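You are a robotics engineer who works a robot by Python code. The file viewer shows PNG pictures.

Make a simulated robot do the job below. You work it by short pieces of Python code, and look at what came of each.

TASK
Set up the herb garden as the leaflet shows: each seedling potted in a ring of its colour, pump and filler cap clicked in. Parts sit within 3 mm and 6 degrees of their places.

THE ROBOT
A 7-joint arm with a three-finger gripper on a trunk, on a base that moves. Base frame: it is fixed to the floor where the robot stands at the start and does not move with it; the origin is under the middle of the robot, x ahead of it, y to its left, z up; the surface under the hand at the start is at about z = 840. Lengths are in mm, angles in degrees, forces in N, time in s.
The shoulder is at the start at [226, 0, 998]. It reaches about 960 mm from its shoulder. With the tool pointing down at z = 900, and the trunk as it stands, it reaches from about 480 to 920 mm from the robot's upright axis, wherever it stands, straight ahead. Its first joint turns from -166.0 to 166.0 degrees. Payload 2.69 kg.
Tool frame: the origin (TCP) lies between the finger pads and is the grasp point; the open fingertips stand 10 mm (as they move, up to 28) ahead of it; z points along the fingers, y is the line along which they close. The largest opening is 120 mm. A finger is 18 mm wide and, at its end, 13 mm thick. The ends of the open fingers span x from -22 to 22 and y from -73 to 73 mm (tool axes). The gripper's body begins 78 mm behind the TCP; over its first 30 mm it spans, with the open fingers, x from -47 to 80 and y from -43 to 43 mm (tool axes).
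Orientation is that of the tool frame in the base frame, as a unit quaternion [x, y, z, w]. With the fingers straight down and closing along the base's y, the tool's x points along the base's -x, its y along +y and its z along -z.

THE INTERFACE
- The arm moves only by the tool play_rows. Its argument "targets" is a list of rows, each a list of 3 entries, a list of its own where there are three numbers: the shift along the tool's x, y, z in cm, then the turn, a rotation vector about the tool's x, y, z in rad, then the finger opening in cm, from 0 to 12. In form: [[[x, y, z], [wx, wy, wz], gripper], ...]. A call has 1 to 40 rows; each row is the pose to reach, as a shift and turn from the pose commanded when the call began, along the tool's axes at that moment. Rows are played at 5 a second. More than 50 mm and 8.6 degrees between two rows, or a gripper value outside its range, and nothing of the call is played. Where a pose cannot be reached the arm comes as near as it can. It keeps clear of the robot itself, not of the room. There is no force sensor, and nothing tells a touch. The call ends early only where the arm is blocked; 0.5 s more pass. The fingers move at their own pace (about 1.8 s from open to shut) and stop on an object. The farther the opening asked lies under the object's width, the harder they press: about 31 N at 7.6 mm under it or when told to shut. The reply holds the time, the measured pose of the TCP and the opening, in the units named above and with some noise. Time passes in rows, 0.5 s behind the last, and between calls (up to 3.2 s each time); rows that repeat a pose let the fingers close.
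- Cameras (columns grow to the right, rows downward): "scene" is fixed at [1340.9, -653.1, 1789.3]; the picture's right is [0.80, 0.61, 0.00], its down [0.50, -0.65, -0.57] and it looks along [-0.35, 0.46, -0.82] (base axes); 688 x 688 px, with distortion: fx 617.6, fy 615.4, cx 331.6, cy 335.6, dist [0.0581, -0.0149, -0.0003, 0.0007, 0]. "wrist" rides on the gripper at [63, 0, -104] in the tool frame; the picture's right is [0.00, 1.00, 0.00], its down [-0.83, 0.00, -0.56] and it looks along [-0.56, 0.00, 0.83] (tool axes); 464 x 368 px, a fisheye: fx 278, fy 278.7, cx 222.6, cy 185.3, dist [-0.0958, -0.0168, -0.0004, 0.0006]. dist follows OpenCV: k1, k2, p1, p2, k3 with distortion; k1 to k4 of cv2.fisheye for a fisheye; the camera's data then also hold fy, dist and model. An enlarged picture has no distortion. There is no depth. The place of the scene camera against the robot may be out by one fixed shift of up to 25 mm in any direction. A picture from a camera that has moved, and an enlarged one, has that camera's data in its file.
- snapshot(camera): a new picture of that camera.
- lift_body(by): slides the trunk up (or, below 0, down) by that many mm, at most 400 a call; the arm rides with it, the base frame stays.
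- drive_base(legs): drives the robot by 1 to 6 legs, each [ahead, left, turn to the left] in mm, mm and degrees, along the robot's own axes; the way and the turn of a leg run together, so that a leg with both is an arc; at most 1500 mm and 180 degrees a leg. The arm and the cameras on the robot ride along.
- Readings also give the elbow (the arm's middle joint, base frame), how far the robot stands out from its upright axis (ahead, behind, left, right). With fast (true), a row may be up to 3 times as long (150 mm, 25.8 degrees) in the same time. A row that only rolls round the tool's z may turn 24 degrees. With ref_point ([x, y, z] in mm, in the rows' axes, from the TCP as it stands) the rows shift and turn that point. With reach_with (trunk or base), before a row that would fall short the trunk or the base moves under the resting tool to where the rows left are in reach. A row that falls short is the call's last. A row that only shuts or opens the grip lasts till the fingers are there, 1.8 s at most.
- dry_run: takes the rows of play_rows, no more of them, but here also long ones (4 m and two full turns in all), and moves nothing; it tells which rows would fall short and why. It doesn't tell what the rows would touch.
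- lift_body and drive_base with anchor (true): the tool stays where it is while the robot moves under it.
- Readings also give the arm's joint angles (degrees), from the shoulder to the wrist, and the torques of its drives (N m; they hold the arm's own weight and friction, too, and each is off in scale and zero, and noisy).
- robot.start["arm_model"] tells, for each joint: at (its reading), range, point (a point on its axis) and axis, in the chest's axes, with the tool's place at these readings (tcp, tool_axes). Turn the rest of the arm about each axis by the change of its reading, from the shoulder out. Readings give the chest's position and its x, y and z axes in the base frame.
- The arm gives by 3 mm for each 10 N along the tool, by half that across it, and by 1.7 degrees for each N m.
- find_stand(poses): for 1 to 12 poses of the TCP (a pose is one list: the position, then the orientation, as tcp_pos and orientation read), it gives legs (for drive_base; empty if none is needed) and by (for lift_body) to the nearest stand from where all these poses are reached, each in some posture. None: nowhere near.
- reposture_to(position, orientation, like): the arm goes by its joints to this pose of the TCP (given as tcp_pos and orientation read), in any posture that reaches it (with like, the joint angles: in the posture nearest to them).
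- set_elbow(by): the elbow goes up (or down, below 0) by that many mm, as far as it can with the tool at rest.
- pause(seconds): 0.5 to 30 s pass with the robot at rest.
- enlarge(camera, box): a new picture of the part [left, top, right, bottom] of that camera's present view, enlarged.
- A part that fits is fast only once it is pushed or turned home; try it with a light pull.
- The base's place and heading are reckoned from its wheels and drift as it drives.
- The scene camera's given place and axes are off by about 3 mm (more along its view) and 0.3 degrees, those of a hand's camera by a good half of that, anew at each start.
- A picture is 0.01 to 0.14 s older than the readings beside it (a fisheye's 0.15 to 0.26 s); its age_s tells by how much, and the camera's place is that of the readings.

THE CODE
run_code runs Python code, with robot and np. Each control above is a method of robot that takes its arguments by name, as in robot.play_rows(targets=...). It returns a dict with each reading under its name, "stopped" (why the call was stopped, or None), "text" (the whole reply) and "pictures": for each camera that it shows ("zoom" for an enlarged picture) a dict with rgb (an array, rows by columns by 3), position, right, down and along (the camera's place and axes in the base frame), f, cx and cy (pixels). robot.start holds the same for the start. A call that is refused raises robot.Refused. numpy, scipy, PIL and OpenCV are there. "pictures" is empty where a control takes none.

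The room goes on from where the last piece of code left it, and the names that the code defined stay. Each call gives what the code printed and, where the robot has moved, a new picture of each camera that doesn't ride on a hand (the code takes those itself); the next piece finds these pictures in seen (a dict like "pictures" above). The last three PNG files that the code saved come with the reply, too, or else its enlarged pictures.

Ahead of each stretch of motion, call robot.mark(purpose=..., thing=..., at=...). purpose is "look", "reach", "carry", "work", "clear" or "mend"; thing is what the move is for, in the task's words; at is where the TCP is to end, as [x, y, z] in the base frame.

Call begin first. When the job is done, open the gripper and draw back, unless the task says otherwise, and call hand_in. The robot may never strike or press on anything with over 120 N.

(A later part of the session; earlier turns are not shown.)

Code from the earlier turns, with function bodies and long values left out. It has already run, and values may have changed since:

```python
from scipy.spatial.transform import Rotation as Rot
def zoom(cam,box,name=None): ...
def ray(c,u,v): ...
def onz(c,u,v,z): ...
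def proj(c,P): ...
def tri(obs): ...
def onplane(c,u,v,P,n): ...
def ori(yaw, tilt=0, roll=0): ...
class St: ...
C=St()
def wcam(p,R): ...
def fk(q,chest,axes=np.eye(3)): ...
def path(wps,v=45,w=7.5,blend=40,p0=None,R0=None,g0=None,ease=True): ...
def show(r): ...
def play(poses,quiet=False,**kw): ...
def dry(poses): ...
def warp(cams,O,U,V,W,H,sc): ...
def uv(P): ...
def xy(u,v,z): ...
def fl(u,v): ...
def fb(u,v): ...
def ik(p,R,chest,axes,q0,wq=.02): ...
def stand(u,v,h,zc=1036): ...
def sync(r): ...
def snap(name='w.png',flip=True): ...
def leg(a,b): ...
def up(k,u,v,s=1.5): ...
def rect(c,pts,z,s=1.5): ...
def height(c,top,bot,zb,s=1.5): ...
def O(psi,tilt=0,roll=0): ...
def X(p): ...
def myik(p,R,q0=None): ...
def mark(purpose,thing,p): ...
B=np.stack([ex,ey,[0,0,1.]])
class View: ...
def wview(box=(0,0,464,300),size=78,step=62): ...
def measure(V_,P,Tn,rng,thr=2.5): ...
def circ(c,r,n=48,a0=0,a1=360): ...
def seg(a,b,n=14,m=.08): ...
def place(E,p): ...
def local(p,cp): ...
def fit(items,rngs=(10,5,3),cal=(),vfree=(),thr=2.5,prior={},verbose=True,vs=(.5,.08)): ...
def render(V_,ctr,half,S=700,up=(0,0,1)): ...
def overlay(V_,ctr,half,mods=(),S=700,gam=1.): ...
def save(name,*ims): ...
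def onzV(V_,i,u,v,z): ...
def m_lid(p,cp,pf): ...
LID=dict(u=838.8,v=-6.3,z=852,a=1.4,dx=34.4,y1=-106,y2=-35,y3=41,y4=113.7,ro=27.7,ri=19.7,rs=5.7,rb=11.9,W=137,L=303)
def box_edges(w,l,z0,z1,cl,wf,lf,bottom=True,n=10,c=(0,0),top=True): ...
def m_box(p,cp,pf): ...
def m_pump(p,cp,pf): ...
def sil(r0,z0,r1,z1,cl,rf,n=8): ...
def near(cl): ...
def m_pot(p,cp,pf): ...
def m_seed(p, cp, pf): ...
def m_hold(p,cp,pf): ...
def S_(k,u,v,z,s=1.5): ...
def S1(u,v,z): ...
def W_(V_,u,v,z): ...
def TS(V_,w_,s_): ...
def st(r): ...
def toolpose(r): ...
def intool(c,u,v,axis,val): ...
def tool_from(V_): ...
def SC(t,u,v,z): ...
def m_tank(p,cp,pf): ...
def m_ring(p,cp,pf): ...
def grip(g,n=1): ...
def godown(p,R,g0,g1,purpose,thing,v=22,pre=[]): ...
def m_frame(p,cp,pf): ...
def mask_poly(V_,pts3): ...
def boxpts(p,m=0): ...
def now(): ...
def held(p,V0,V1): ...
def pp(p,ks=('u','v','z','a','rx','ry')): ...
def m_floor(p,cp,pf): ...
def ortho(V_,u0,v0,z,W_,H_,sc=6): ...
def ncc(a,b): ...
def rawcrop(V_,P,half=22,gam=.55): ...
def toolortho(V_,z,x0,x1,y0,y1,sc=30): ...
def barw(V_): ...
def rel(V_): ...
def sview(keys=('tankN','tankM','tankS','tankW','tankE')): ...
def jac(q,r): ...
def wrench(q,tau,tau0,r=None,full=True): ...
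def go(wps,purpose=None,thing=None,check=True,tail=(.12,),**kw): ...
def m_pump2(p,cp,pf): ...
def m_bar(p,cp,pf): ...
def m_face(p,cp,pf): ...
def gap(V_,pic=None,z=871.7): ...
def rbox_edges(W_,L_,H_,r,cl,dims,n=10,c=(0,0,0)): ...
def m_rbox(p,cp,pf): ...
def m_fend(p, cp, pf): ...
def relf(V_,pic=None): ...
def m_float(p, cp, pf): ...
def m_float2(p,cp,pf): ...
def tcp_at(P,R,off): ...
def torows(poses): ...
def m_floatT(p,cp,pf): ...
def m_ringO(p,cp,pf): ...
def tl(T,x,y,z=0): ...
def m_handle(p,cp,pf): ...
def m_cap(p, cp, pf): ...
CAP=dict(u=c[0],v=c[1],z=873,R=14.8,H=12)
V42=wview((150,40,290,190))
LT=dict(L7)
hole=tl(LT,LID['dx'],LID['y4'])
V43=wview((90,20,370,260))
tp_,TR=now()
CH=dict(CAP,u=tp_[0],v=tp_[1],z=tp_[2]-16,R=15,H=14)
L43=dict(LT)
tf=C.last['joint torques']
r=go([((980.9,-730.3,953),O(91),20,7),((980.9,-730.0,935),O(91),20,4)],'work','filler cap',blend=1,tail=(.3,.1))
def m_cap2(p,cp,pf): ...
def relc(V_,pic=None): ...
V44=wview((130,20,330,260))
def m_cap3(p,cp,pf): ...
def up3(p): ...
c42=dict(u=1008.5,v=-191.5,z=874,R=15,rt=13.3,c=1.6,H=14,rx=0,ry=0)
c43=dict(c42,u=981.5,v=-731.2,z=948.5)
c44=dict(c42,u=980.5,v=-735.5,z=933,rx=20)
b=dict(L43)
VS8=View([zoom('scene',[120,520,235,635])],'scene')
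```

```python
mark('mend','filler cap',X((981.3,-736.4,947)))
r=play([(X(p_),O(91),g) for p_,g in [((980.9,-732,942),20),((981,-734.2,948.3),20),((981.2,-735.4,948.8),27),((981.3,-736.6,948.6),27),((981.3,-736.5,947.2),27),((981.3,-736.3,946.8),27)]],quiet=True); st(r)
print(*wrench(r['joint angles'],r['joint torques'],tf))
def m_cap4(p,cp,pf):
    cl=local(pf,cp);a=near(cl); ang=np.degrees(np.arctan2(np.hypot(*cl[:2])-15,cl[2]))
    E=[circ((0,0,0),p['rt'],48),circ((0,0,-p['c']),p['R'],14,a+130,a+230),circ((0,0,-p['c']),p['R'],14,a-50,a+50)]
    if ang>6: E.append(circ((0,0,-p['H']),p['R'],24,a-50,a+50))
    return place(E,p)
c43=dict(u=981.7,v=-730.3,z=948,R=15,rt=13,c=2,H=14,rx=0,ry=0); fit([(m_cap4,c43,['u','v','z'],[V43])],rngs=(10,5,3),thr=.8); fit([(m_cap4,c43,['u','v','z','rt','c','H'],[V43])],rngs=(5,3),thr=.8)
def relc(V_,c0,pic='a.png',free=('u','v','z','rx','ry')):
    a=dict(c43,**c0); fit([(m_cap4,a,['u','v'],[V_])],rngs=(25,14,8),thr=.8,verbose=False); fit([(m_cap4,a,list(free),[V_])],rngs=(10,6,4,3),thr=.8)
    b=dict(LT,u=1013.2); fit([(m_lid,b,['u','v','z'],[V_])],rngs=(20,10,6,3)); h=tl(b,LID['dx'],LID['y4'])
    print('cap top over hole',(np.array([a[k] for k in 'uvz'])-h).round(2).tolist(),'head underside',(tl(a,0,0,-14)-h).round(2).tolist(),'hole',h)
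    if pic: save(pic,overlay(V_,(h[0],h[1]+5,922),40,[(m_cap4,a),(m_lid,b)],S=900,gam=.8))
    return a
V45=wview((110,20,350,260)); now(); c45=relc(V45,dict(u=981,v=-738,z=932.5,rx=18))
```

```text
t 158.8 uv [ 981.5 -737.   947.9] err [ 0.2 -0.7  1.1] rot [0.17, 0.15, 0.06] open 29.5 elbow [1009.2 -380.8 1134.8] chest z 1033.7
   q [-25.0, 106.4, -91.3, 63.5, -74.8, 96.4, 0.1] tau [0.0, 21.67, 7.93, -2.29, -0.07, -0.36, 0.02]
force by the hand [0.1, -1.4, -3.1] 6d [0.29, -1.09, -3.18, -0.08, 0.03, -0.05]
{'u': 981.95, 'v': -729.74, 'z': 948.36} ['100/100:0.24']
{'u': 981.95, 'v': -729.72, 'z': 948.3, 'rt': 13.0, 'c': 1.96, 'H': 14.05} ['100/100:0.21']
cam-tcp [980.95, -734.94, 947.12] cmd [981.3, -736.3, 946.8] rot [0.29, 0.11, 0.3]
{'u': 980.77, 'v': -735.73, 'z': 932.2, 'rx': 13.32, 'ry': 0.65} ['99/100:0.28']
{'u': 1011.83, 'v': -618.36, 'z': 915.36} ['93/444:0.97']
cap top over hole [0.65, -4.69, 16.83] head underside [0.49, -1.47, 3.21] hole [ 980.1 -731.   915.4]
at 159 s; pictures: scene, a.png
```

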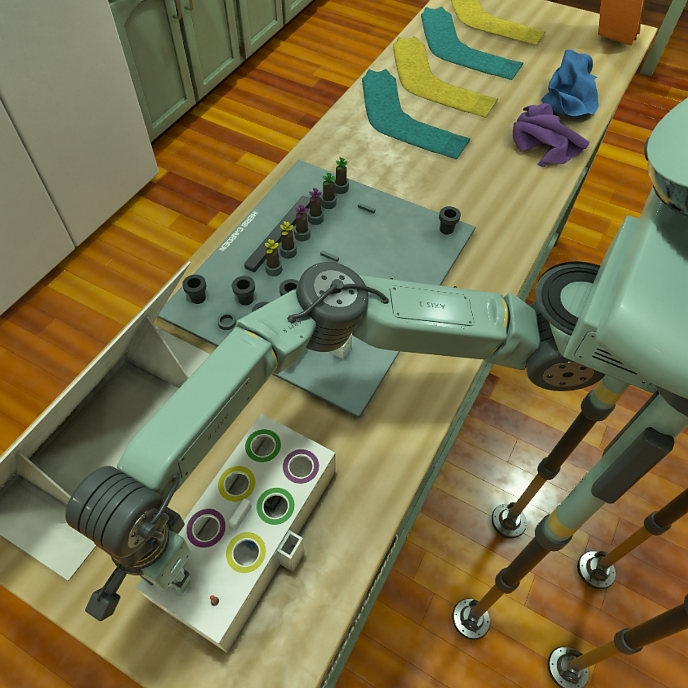

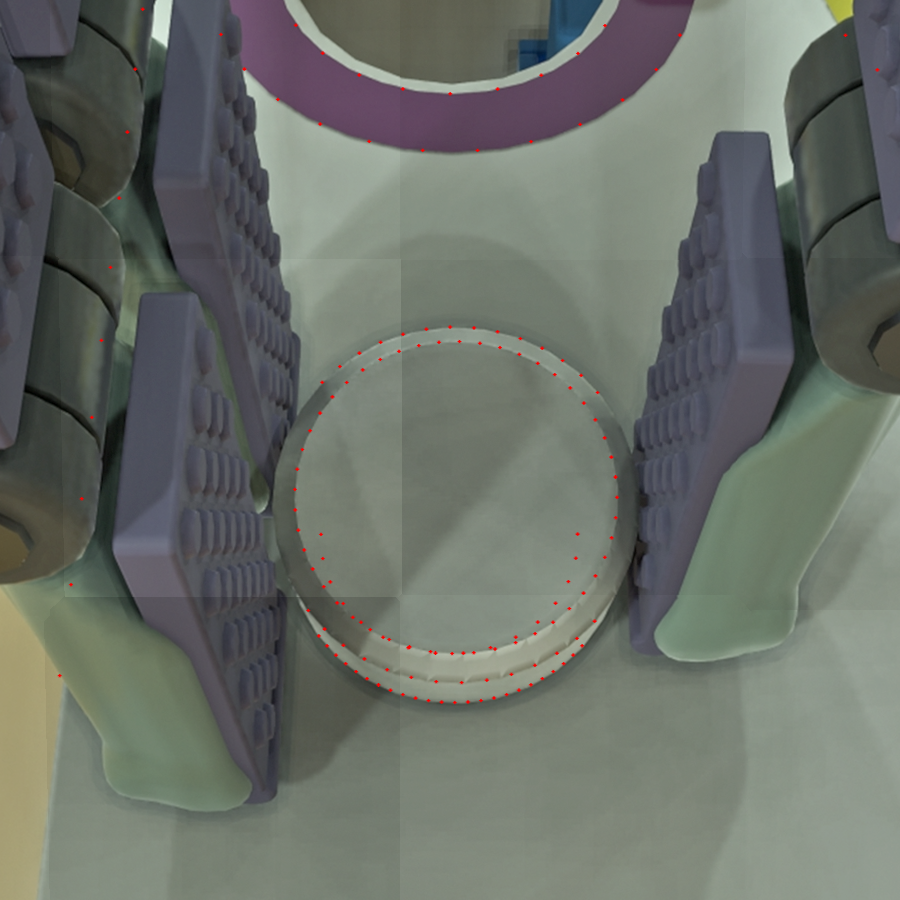

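```python
r=go([((981.1,-735.0,944.5),O(91),27,1.4),((980.9,-733.0,941),O(91),27,1.4)],'mend','filler cap',blend=.1,ease=False,tail=(.2,))
print(*wrench(r['joint angles'],r['joint torques'],tf))
V46=wview((110,20,350,260)); now(); c46=relc(V46,dict(u=980.6,v=-731.5,z=930,rx=2))
```

```text
t 160.0 uv [ 981.1 -734.2  945.1] err [ 0.2 -1.2  4.1] rot [0.01, 0.16, 0.06] open 29.5 elbow [1006.4 -377.  1134.9] chest z 1033.8
   q [-24.3, 106.2, -91.2, 64.6, -74.9, 95.8, 0.5] tau [0.03, 18.54, 5.67, -1.81, 0.07, 0.27, -0.02]
force by the hand [0.7, 1.0, -8.7] 6d [-0.25, -1.78, -8.22, 0.71, -0.22, -0.01]
cam-tcp [981.66, -734.98, 945.04] cmd [980.9, -733.0, 941.0] rot [-0.06, 0.21, 0.3]
{'u': 981.44, 'v': -733.09, 'z': 930.89, 'rx': -0.17, 'ry': 0.57} ['99/100:0.28']
{'u': 1012.63, 'v': -620.1, 'z': 916.21} ['82/444:0.57']
cap top over hole [0.52, -0.31, 14.68] head underside [0.38, -0.35, 0.68] hole [ 980.9 -732.8  916.2]
at 160 s; pictures: scene, a.png
```

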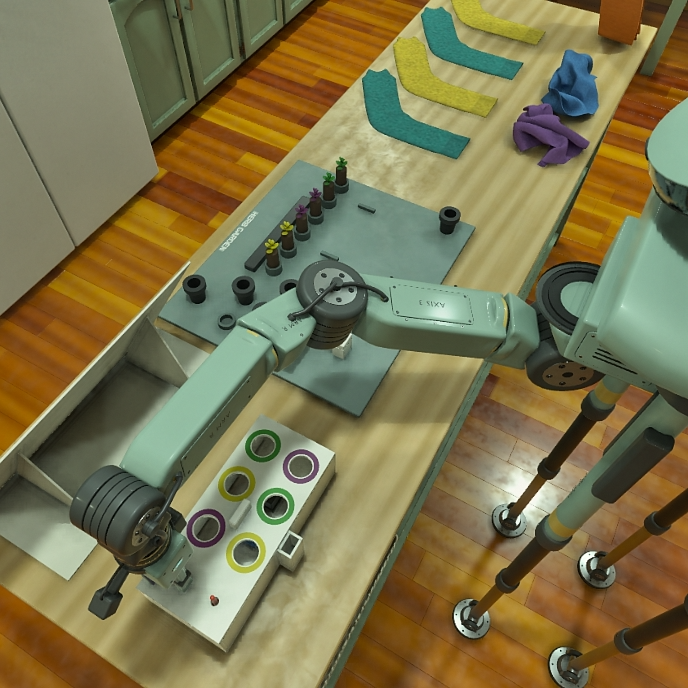

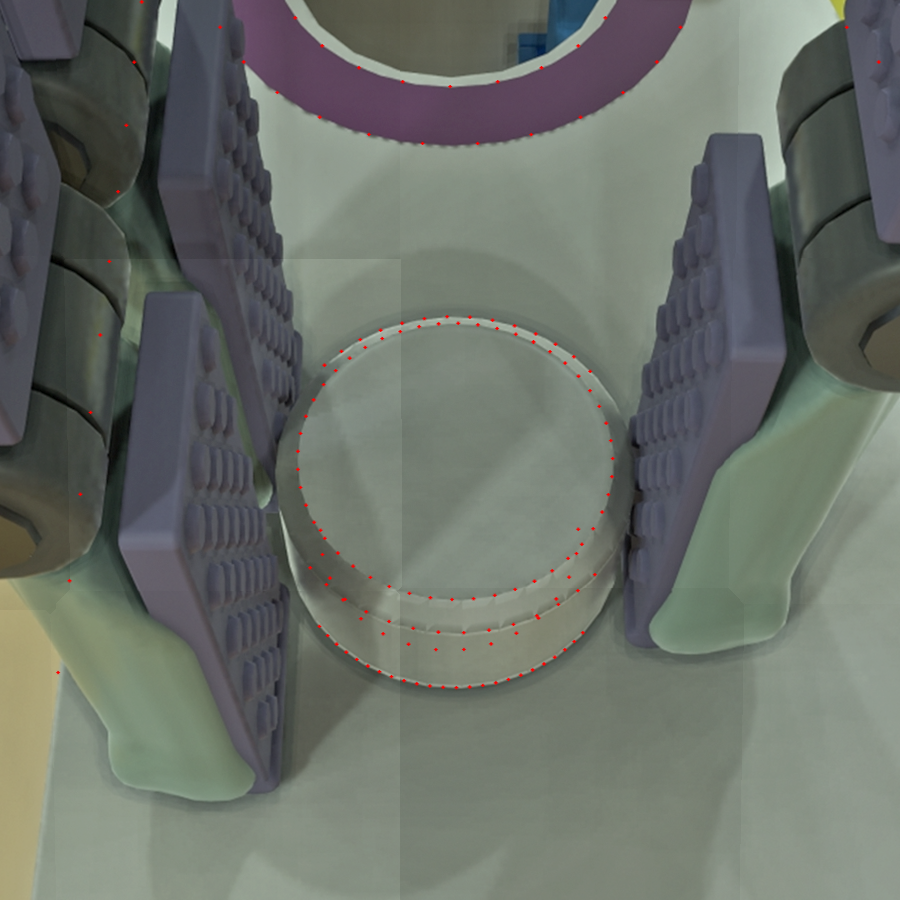

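```python
mark('work','filler cap',X((980.9,-733,933)))
r=play([(X(p_),O(91),20) for p_ in [(980.9,-733.2,940),(980.9,-733.2,937),(980.9,-733.2,934),(980.9,-733.2,932.3),(980.9,-733.2,932)]],quiet=True); st(r)
print(*wrench(r['joint angles'],r['joint torques'],tf))
V47=wview((110,20,350,260)); c47=relc(V47,dict(u=980.6,v=-732,z=930,rx=0),pic=None)
def lidnow(V_=None):
    V_=V_ or sview(('tankN','tankM','tankS','tankE')); b=dict(LT,z=917); fit([(m_lid,b,['u','v','z','a','rx','ry'],[V_])],rngs=(10,5,3)); return b
b1=lidnow()
r=go([((980.9,-733.6,942.5),O(91),20,5),((980.9,-733.9,946.3),O(91),20,1.3)],blend=.1,ease=False,tail=(.3,.1))
print(*wrench(r['joint angles'],r['joint torques'],tf))
V48=wview((110,20,350,260)); now(); c48=relc(V48,dict(u=980.6,v=-732,z=931,rx=0)); b2=lidnow()
```

```text
t 161.1 uv [ 981.  -733.9  944.8] err [ 0.1 -0.7 12.8] rot [-0.4, 0.1, 0.06] open 29.5 elbow [1004.3 -375.6 1132.7] chest z 1034.3
   q [-24.1, 106.0, -91.1, 64.9, -75.1, 95.4, 0.4] tau [-1.01, 10.58, 1.14, 0.25, 0.4, 0.43, -0.04]
force by the hand [2.5, 1.5, -23.5] 6d [1.84, -1.4, -23.01, 0.74, -0.05, 0.01]
{'u': 980.61, 'v': -732.03, 'z': 930.88, 'rx': -0.33, 'ry': 0.56} ['98/100:0.27']
{'u': 1011.81, 'v': -619.56, 'z': 916.71} ['75/444:1.02']
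cap top over hole [0.5, 0.2, 14.17] head underside [0.37, 0.12, 0.17] hole [ 980.1 -732.2  916.7]
{'u': 1013.03, 'v': -619.91, 'z': 917.54, 'a': 181.16, 'rx': 0.26, 'ry': -0.12} ['392/444:0.21']
t 162.8 uv [ 981.5 -735.1  945.7] err [ 0.6 -1.2 -0.6] rot [0.07, -0.25, -0.1] open 29.5 elbow [1007.3 -377.3 1133.7] chest z 1034.1
   q [-24.5, 106.3, -91.1, 64.1, -74.7, 96.2, 0.2] tau [-0.02, 23.88, 8.34, -2.62, -0.04, 0.0, -0.01]
force by the hand [0.3, 0.0, 0.5] 6d [-0.05, -1.62, 0.81, 0.42, -0.03, -0.02]
cam-tcp [981.11, -735.27, 946.06] cmd [980.9, -733.9, 946.3] rot [0.24, -0.24, 0.34]
{'u': 981.04, 'v': -733.38, 'z': 931.89, 'rx': 0.31, 'ry': 0.14} ['99/100:0.27']
{'u': 1012.17, 'v': -620.61, 'z': 916.94} ['85/444:0.49']
cap top over hole [0.58, -0.1, 14.95] head underside [0.54, -0.02, 0.95] hole [ 980.5 -733.3  916.9]
{'u': 1013.21, 'v': -619.96, 'z': 917.89, 'a': 181.23, 'rx': 0.3, 'ry': -0.09} ['395/444:0.22']
at 163 s; pictures: scene, a.png
```

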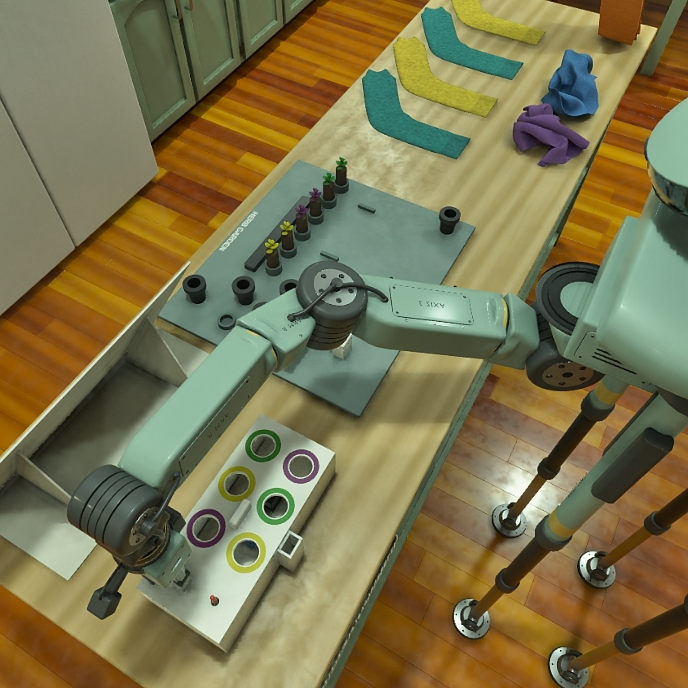

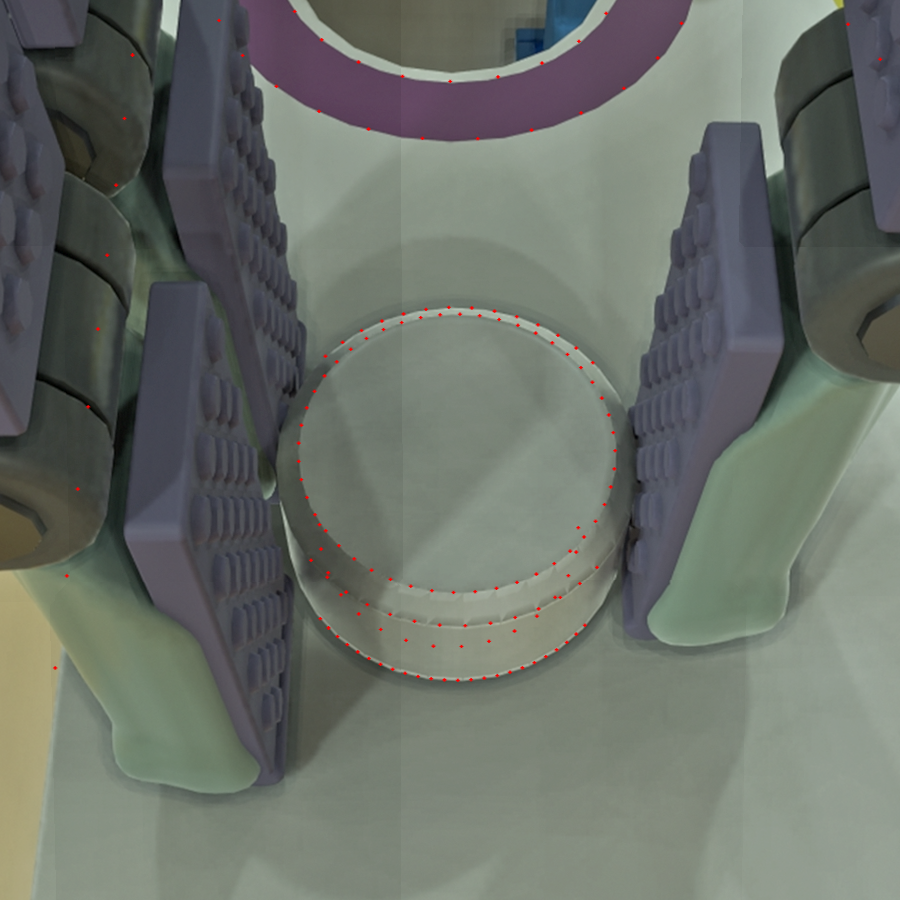

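```python
def m_one(p,cp,pf): return place([circ((0,0,0),LID['ro'],50),circ((0,0,0),LID['ri'],40)],p)
def intoolp(V_,p):
    tp_,TR=tool_from(V_); return TR.T@(np.array([p[k] for k in 'uvz'])-tp_)
for V_,c_ in ((V46,c46),(V47,c47),(V48,c48)):
    h=tl(dict(LT,v=-620),LID['dx'],LID['y3']); b=dict(u=h[0],v=h[1],z=916.5,rx=c_['rx'],ry=0); fit([(m_one,b,['u','v','z'],[V_])],rngs=(20,10,5,3),verbose=False)
    tp_,TR=tool_from(V_); e=Rot.from_matrix(TR@(B@O(91).as_matrix()).T).as_euler('xyz',degrees=True); b.update(rx=e[0],ry=e[1]); fit([(m_one,b,['u','v','z'],[V_])],rngs=(4,3))
    print('ring',intoolp(V_,b).round(2).tolist(),'cap',intoolp(V_,c_).round(2).tolist())
save('a.png',rawcrop(V47,(-15,0,30),50,.8),rawcrop(V48,(-15,0,30),50,.8))
```

```text
{'u': 979.46, 'v': -661.43, 'z': 916.65} ['68/90:0.41']
ring [-73.61, 0.43, 28.33] cap [-1.91, 0.13, 14.15]
{'u': 978.68, 'v': -661.12, 'z': 917.33} ['67/90:0.63']
ring [-72.88, 0.45, 27.31] cap [-1.87, 0.1, 14.21]
{'u': 979.04, 'v': -661.82, 'z': 917.22} ['72/90:0.65']
ring [-73.36, 0.48, 29.15] cap [-1.83, 0.09, 14.18]
at 163 s; pictures: a.png
```

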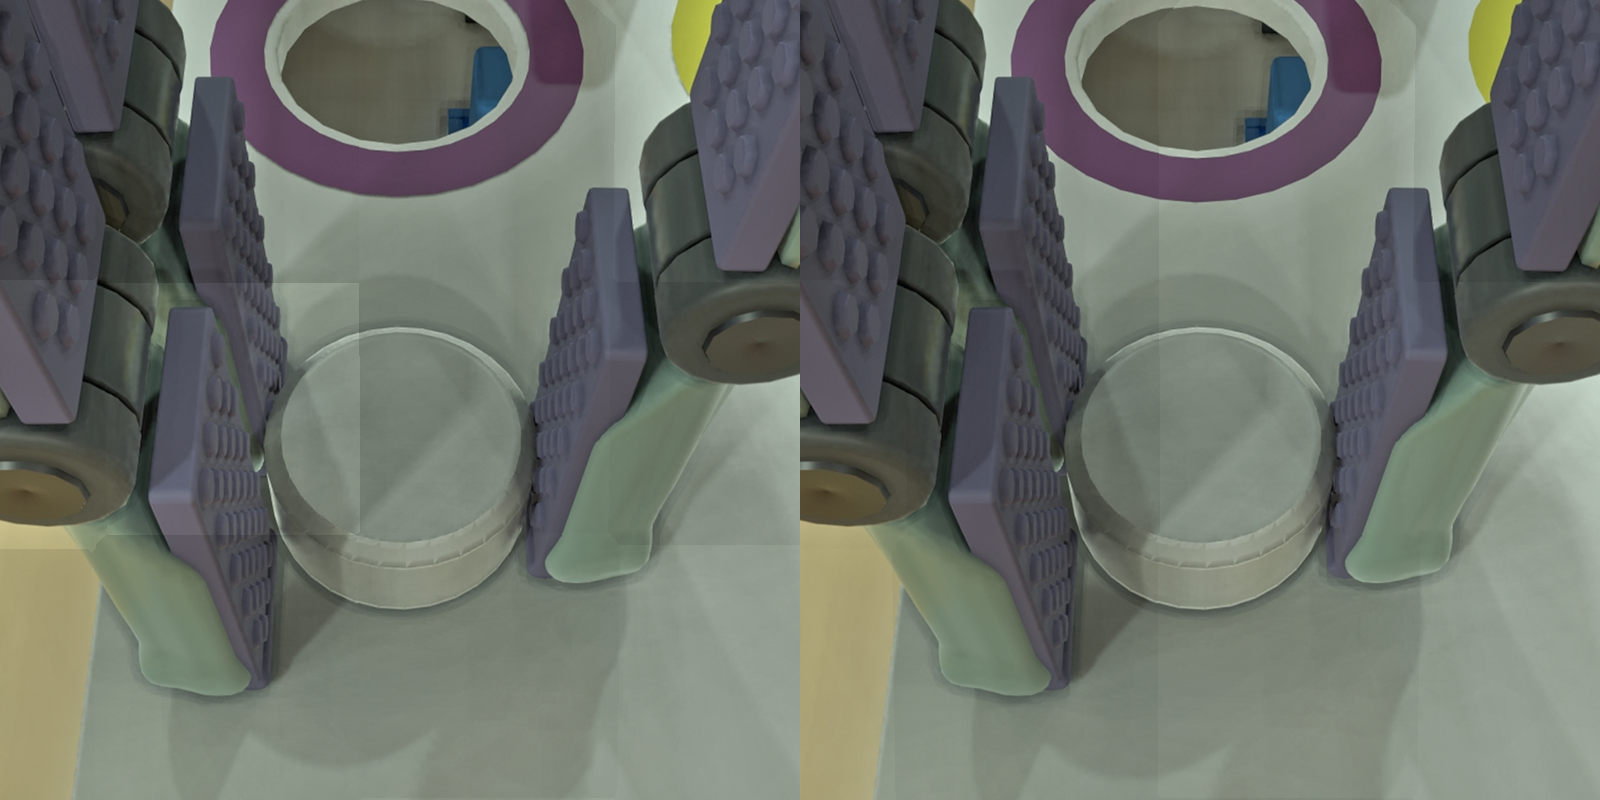

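```python
r=go([((980.9,-733.9,962),O(91),20,6)],'mend','filler cap',tail=())
r=go([((980.9,-733.9,957.5),O(91),20,3)],tail=(.2,),ease=False)
V49=wview((110,20,350,260)); now(); c49=relc(V49,dict(u=980.6,v=-732.5,z=943,rx=0))
def m_hole(p,cp,pf):
    a=near(local(pf,cp)); return place([circ((0,0,0),p['r'],20,a-35,a+35)],p)
```

```text
t 164.0 uv [ 981.2 -733.5  962.5] err [0.3 0.4 0.5] rot [0.07, -0.25, 0.06] open 29.5 elbow [1010.6 -377.4 1142.1] chest z 1034.2
   q [-24.9, 107.4, -90.5, 62.7, -74.1, 97.6, -0.5] tau [0.02, 23.37, 8.04, -2.56, -0.08, 0.0, 0.0]
t 164.8 uv [ 981.  -733.5  957.1] err [ 0.1  0.4 -0.4] rot [0.07, -0.25, -0.1] open 29.5 elbow [1009.6 -379.4 1140.2] chest z 1034.2
   q [-24.8, 107.1, -90.7, 63.3, -74.2, 97.1, -0.1] tau [0.56, 23.14, 8.22, -2.39, -0.15, -0.12, -0.02]
cam-tcp [981.05, -734.33, 957.06] cmd [980.9, -733.9, 957.5] rot [0.15, -0.19, 0.26]
{'u': 980.96, 'v': -732.46, 'z': 942.87, 'rx': 0.18, 'ry': 0.14} ['100/100:0.28']
{'u': 1011.37, 'v': -619.85, 'z': 915.76} ['114/444:0.79']
cap top over hole [1.3, 0.06, 27.11] head underside [1.27, 0.11, 13.11] hole [ 979.7 -732.5  915.8]
at 165 s; pictures: scene, a.png
```

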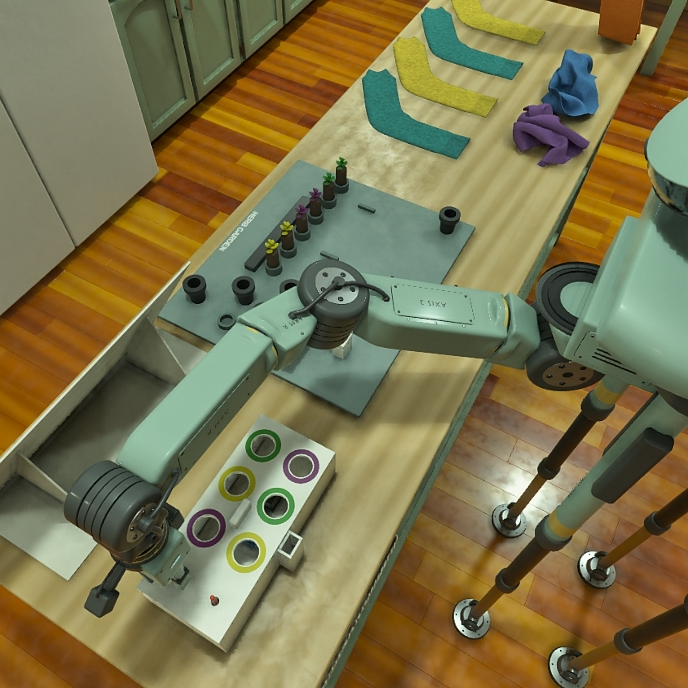

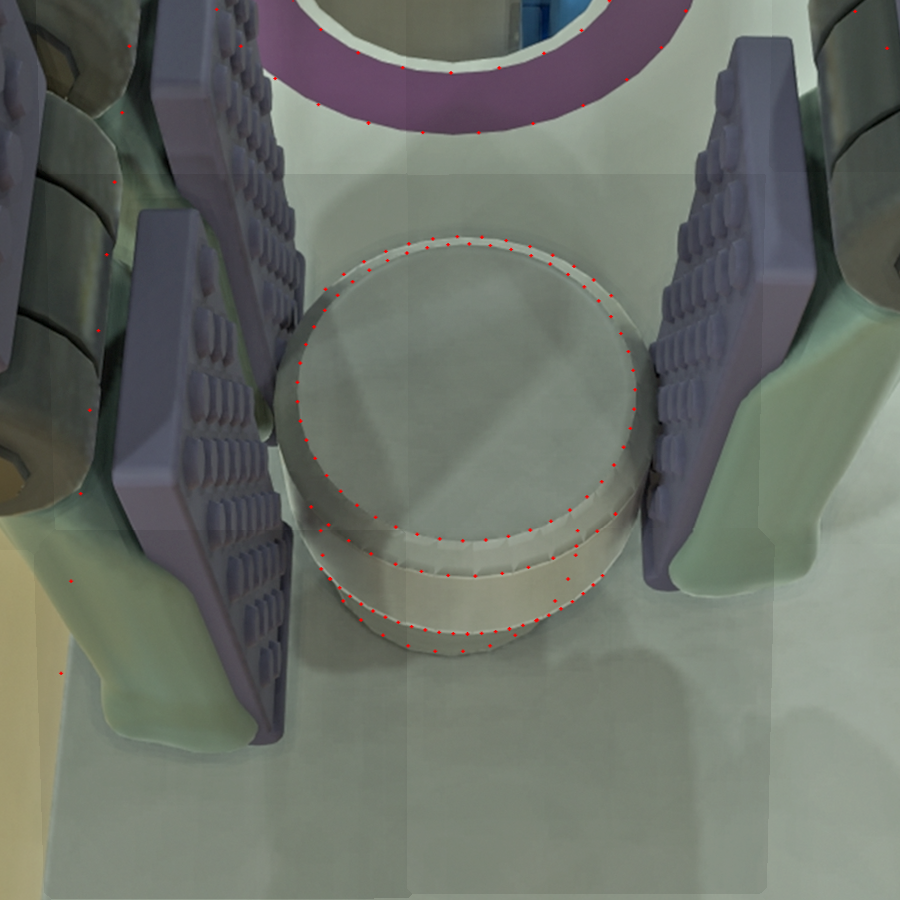

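```python
print(C.last['text'])
w=snap()
```

```text
time: 164.8
tcp_pos: [1070.4, -595.4, 957.1]
orientation: [0.758, -0.652, 0.001, -0.002]
opening: 29.5
joint angles: [-24.8, 107.1, -90.7, 63.3, -74.2, 97.1, -0.1]
joint torques: [0.56, 23.14, 8.22, -2.39, -0.15, -0.12, -0.02]
elbow: [1051.3, -240.7, 1140.2]
joints allow a turn about the tool's z of: [180.0, -170.0]
trunk travel left (down, up): [-611.0, 2.0]
robot x, y, heading: [1535.6, 22.0, -170.2]
stands out: [618.0, 306.0, 619.0, 306.0]
chest position: [1413.8, 0.6, 1034.2]
chest axes: [[-0.9858, -0.168, 0.0], [0.168, -0.9858, 0.0], [0.0, 0.0, 1.0]]
at 165 s; pictures: w.png
```

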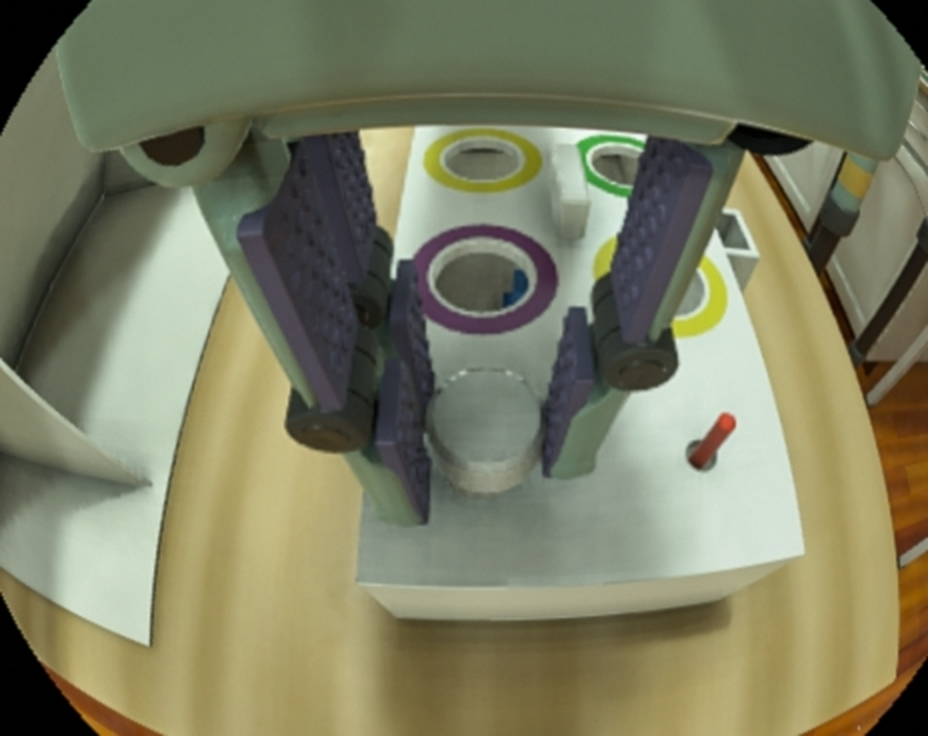

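```python
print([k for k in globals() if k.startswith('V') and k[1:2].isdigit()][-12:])
V50=wview((60,40,330,310))
tp,TR=tool_from(V50); print(tp, uv(C.p))
c50=relc(V50,dict(u=tp[0]-.5,v=tp[1]+1.5,z=942,rx=0,ry=0))
```

```text
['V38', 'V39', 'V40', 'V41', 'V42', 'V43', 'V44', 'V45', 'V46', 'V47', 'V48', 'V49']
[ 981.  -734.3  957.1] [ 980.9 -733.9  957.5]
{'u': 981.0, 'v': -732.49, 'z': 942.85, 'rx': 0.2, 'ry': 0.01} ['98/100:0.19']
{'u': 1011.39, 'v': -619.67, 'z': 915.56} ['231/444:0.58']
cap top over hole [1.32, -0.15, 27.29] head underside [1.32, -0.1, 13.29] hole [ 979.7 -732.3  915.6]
at 165 s; pictures: a.png
```

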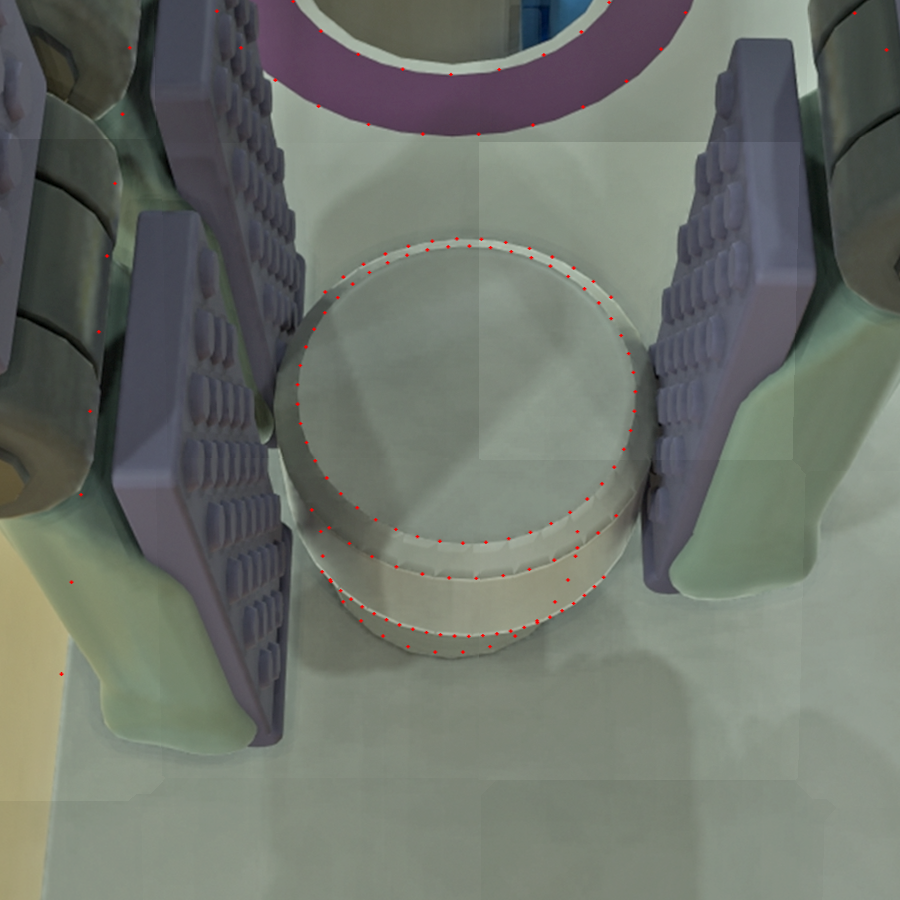

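```python
mark('carry','filler cap',X((979.7,-733.7,950.5)))
R=C.R
r=play([(X((979.8,-733.8,956.5)),R,20),(X((979.7,-733.7,955)),R,20),(X((979.7,-733.7,952.5)),R,20),(X((979.7,-733.7,950.5)),R,20)],quiet=True); st(r)
print(wrench(r['joint angles'],r['joint torques'],tf))
V51=wview((100,80,330,310))
tp,TR=tool_from(V51); print(tp, uv(C.p))
c51=relc(V51,held(c50,V50,V51))
```

```text
t 166.1 uv [ 980.1 -732.9  950.2] err [ 0.4  0.8 -0.3] rot [0.07, -0.25, -0.1] open 29.5 elbow [1006.9 -377.  1136.3] chest z 1034.2
   q [-24.4, 106.5, -91.0, 63.8, -74.5, 96.5, 0.0] tau [0.31, 23.23, 8.21, -2.81, -0.22, -0.08, 0.04]
('force by the hand', [-0.5, -0.4, -0.5], '6d', [-0.75, -1.92, -0.21, 0.4, -0.04, -0.07])
[ 979.6 -733.9  948.9] [ 979.7 -733.7  950.5]
{'u': 979.46, 'v': -732.11, 'z': 934.91, 'rx': 0.3, 'ry': 0.07} ['100/100:0.23']
{'u': 1012.0, 'v': -620.17, 'z': 914.97} ['192/444:0.64']
cap top over hole [-0.83, 0.74, 19.94] head underside [-0.85, 0.81, 5.94] hole [ 980.3 -732.8  915. ]
at 166 s; pictures: scene, a.png
```

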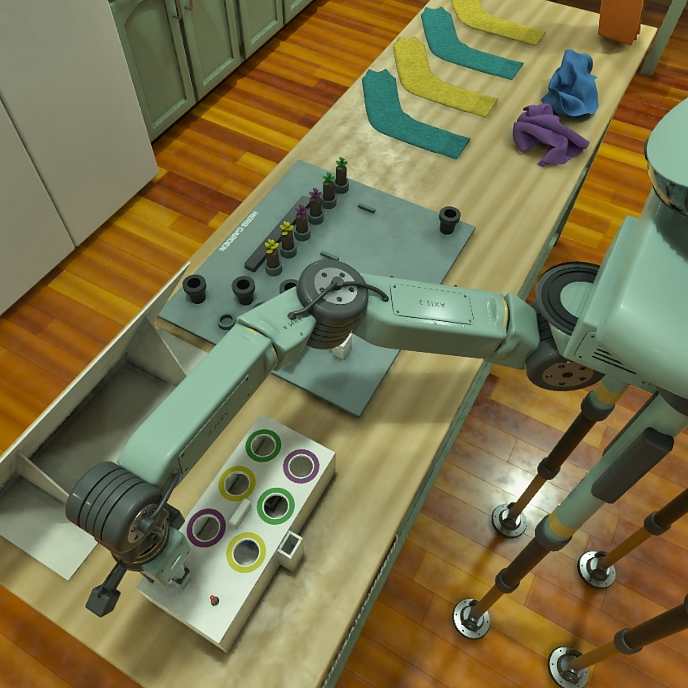

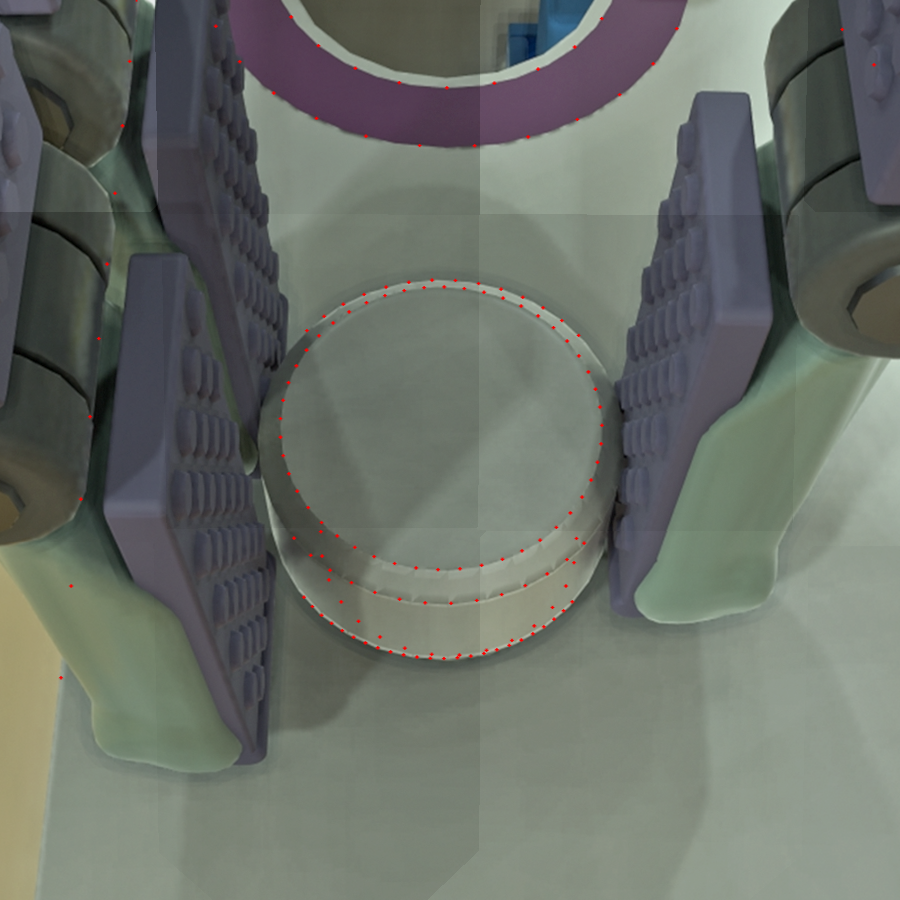

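```python
mark('work','filler cap',X((980,-733.6,944)))
r=play([(X((980,-733.6,z)),R,20) for z in (947,943,939,935,932)],quiet=True); st(r)
print(wrench(r['joint angles'],r['joint torques'],tf))
V52=wview((100,80,330,310))
tp,TR=tool_from(V52); print(tp, uv(C.p))
c52=relc(V52,held(c51,V51,V52))
```

```text
t 167.2 uv [ 980.1 -733.7  944.3] err [ 0.1 -0.1 12.3] rot [-0.08, 0.09, 0.06] open 29.5 elbow [1006.6 -378.6 1134.8] chest z 1034.6
   q [-24.3, 106.0, -91.2, 64.3, -75.0, 95.7, 0.2] tau [-0.83, 8.75, 0.55, 0.27, 0.34, -0.02, 0.0]
('force by the hand', [2.0, -0.2, -26.7], '6d', [1.44, -1.65, -26.44, 0.36, -0.13, -0.03])
[ 978.9 -732.7  944.3] [ 980.  -733.6  932. ]
{'u': 978.79, 'v': -730.98, 'z': 930.21, 'rx': -0.01, 'ry': 0.2} ['100/100:0.20']
{'u': 1010.85, 'v': -618.22, 'z': 915.9} ['158/444:0.53']
cap top over hole [-0.35, -0.08, 14.31] head underside [-0.4, -0.09, 0.31] hole [ 979.1 -730.9  915.9]
at 167 s; pictures: scene, a.png
```

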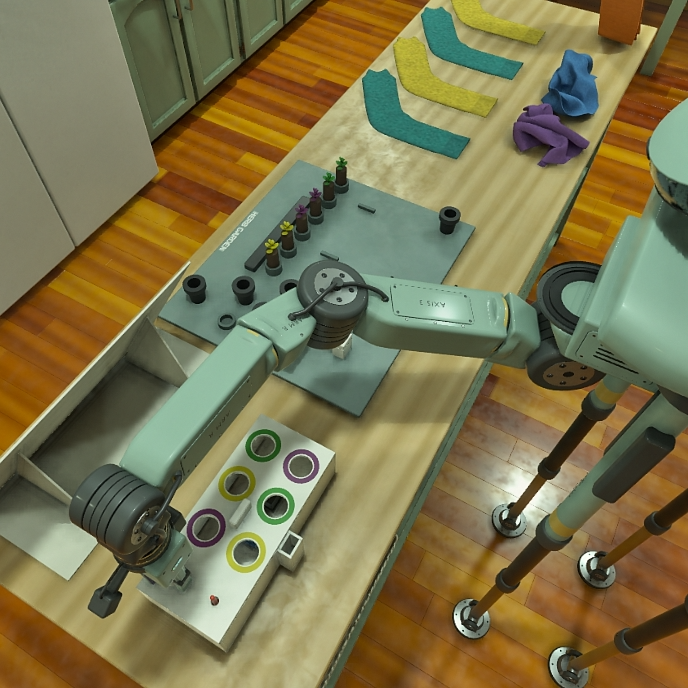

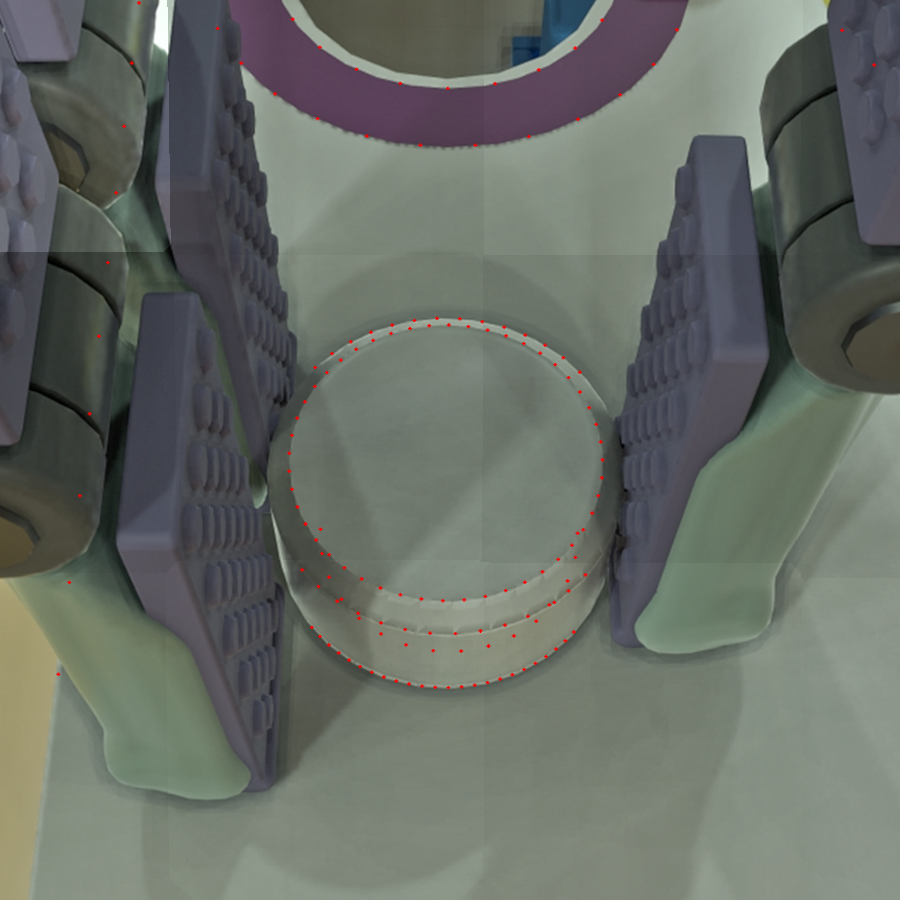

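```python
z=zoom('scene',(140,540,220,620),'s.png')
a=overlay(V52,(979.1+20,-730.9-5,917),14,gam=.8,S=800); b=overlay(V52,(979.1-18,-730.9-16,917),14,gam=.8,S=800)
save('a.png',b,a)
a=overlay(V51,(979.1+20,-730.9-5-1.5,917+5),14,gam=.8,S=800); b=overlay(V51,(979.1-18,-730.9-16-1.5,917+5),14,gam=.8,S=800)
save('b.png',b,a)
```

```text
at 167 s; pictures: s.png, a.png, b.png
```

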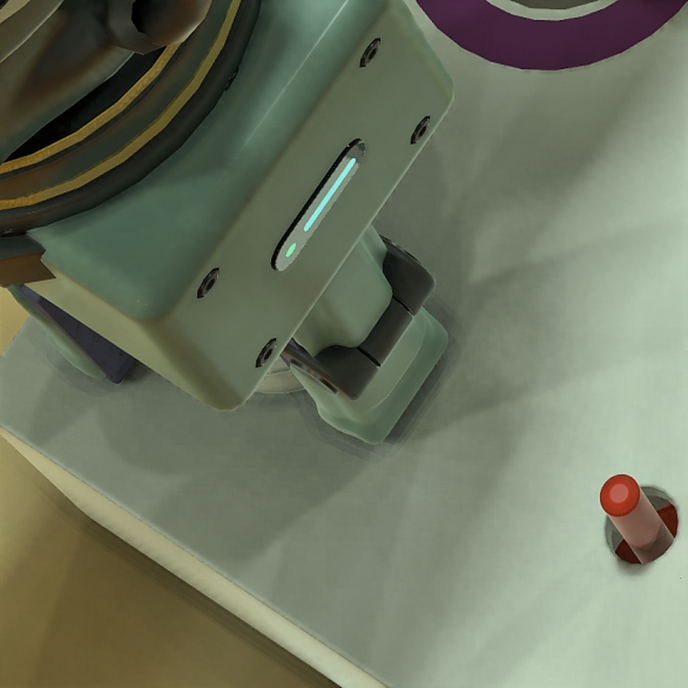

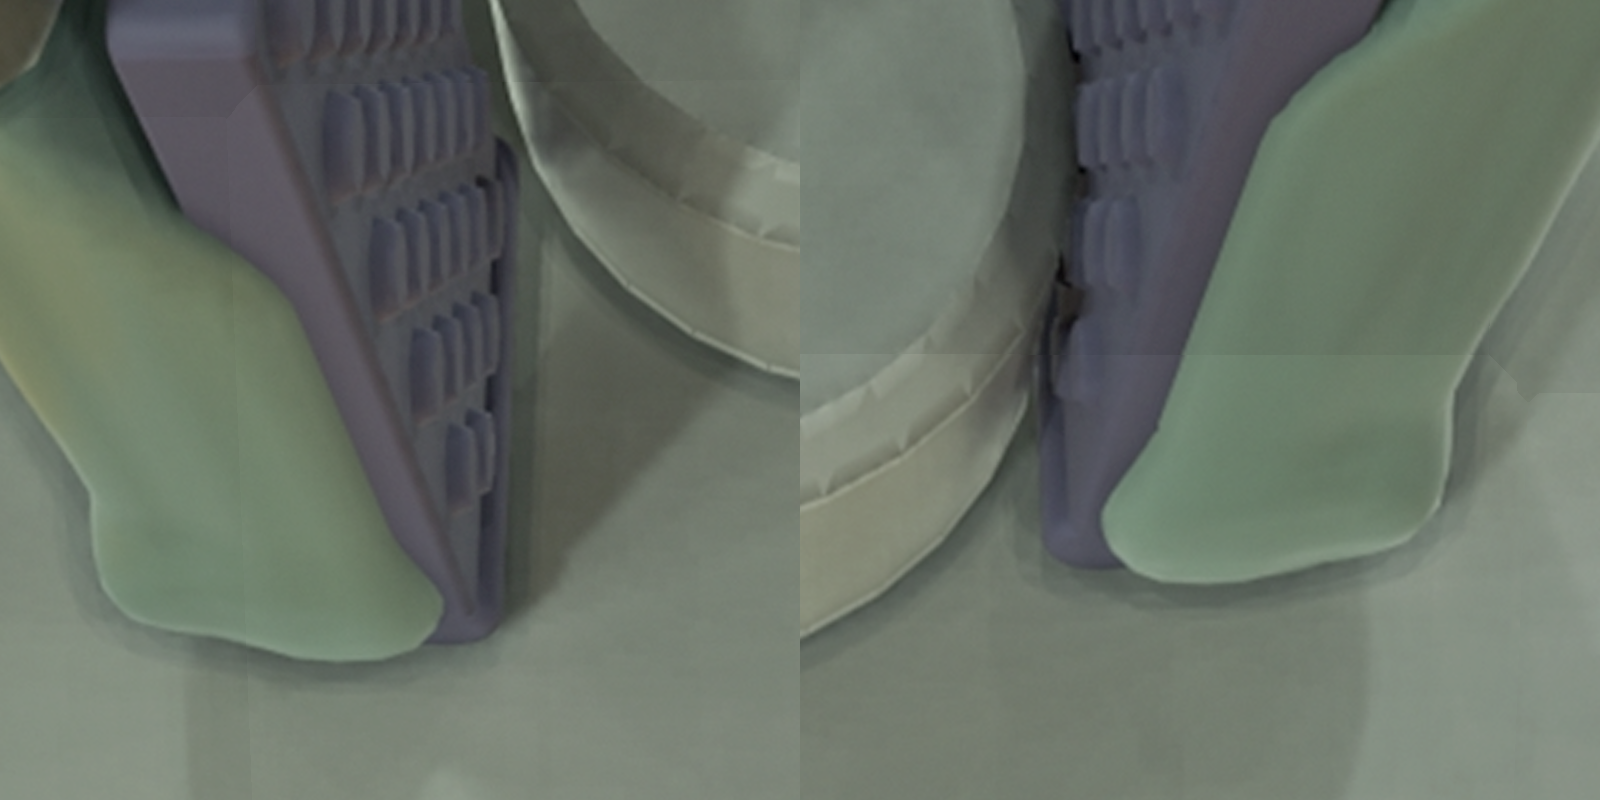

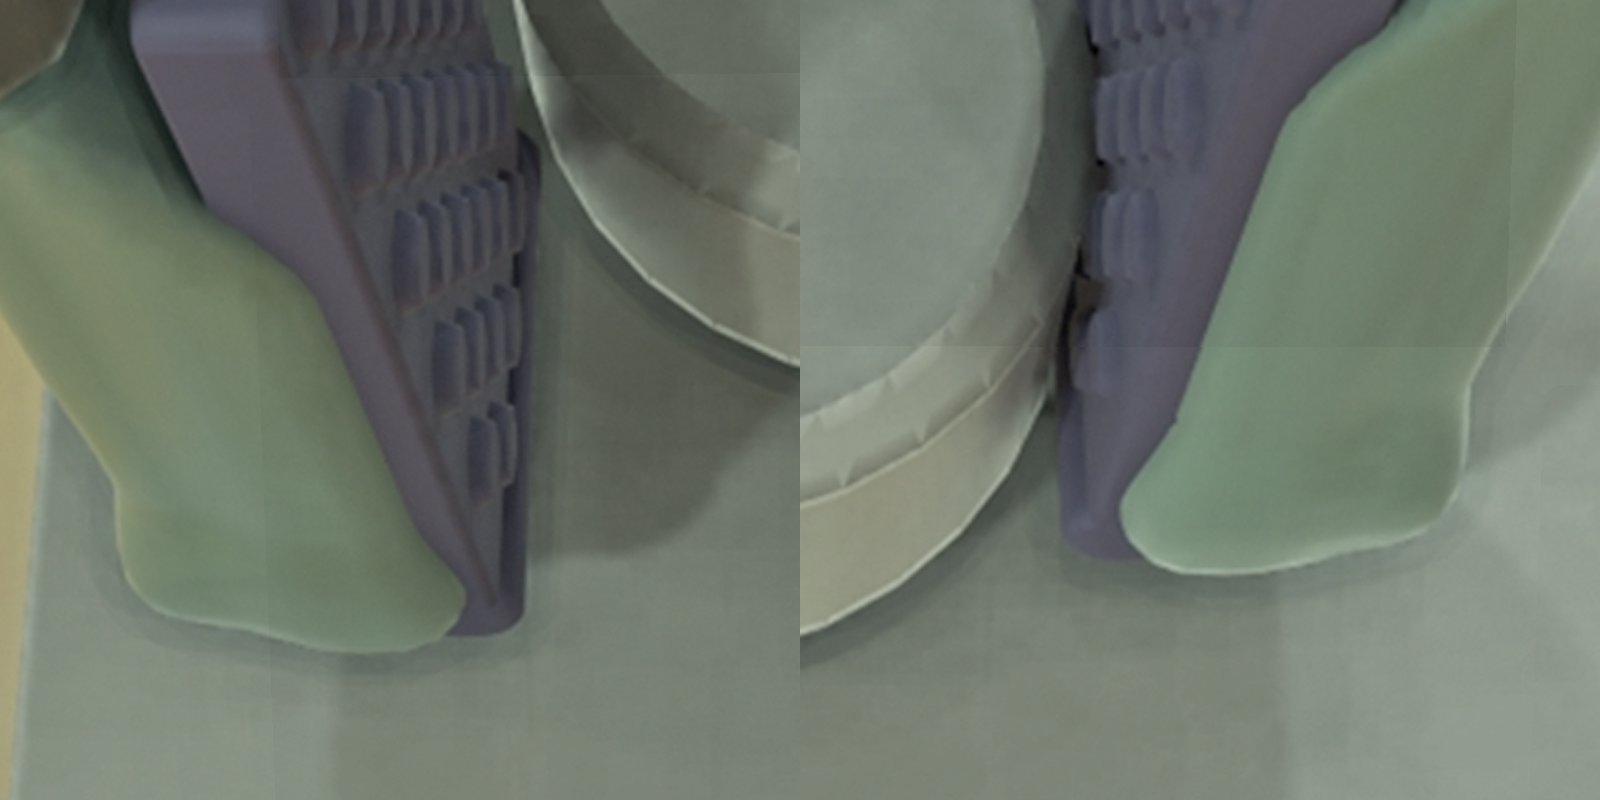

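```python
mark('mend','filler cap',X((980,-733.6,949)))
P=lambda z,u=980,v=-733.6: X((u,v,z))
r=play([(P(938),R,20),(P(943),R,20),(P(943),R,36),(P(946),R,36),(P(949),R,36),(P(949),R,20)],quiet=True); st(r)
tf2=r['joint torques']
V53=wview((100,80,330,310)); tp,TR=tool_from(V53); print(tp, uv(C.p))
c53=relc(V53,dict(c52,u=c52['u']+tp[0]-978.9,v=c52['v']+tp[1]+732.7))
```

```text
t 169.1 uv [ 980.3 -734.8  949.1] err [ 0.3 -1.2  0.1] rot [0.09, 0.08, 0.06] open 29.5 elbow [1006.8 -377.  1138.4] chest z 1034.3
   q [-24.4, 106.5, -91.0, 64.1, -74.6, 96.3, 0.1] tau [0.72, 23.03, 8.23, -3.0, -0.32, -0.11, -0.01]
[ 980.8 -734.2  949.7] [ 980.  -733.6  949. ]
{'u': 980.66, 'v': -732.61, 'z': 931.89, 'rx': 0.01, 'ry': 0.02} ['100/100:0.20']
{'u': 1012.5, 'v': -619.95, 'z': 917.17} ['182/444:0.57']
cap top over hole [-0.13, 0.01, 14.71] head underside [-0.14, 0.02, 0.71] hole [ 980.8 -732.6  917.2]
at 169 s; pictures: scene, a.png
```

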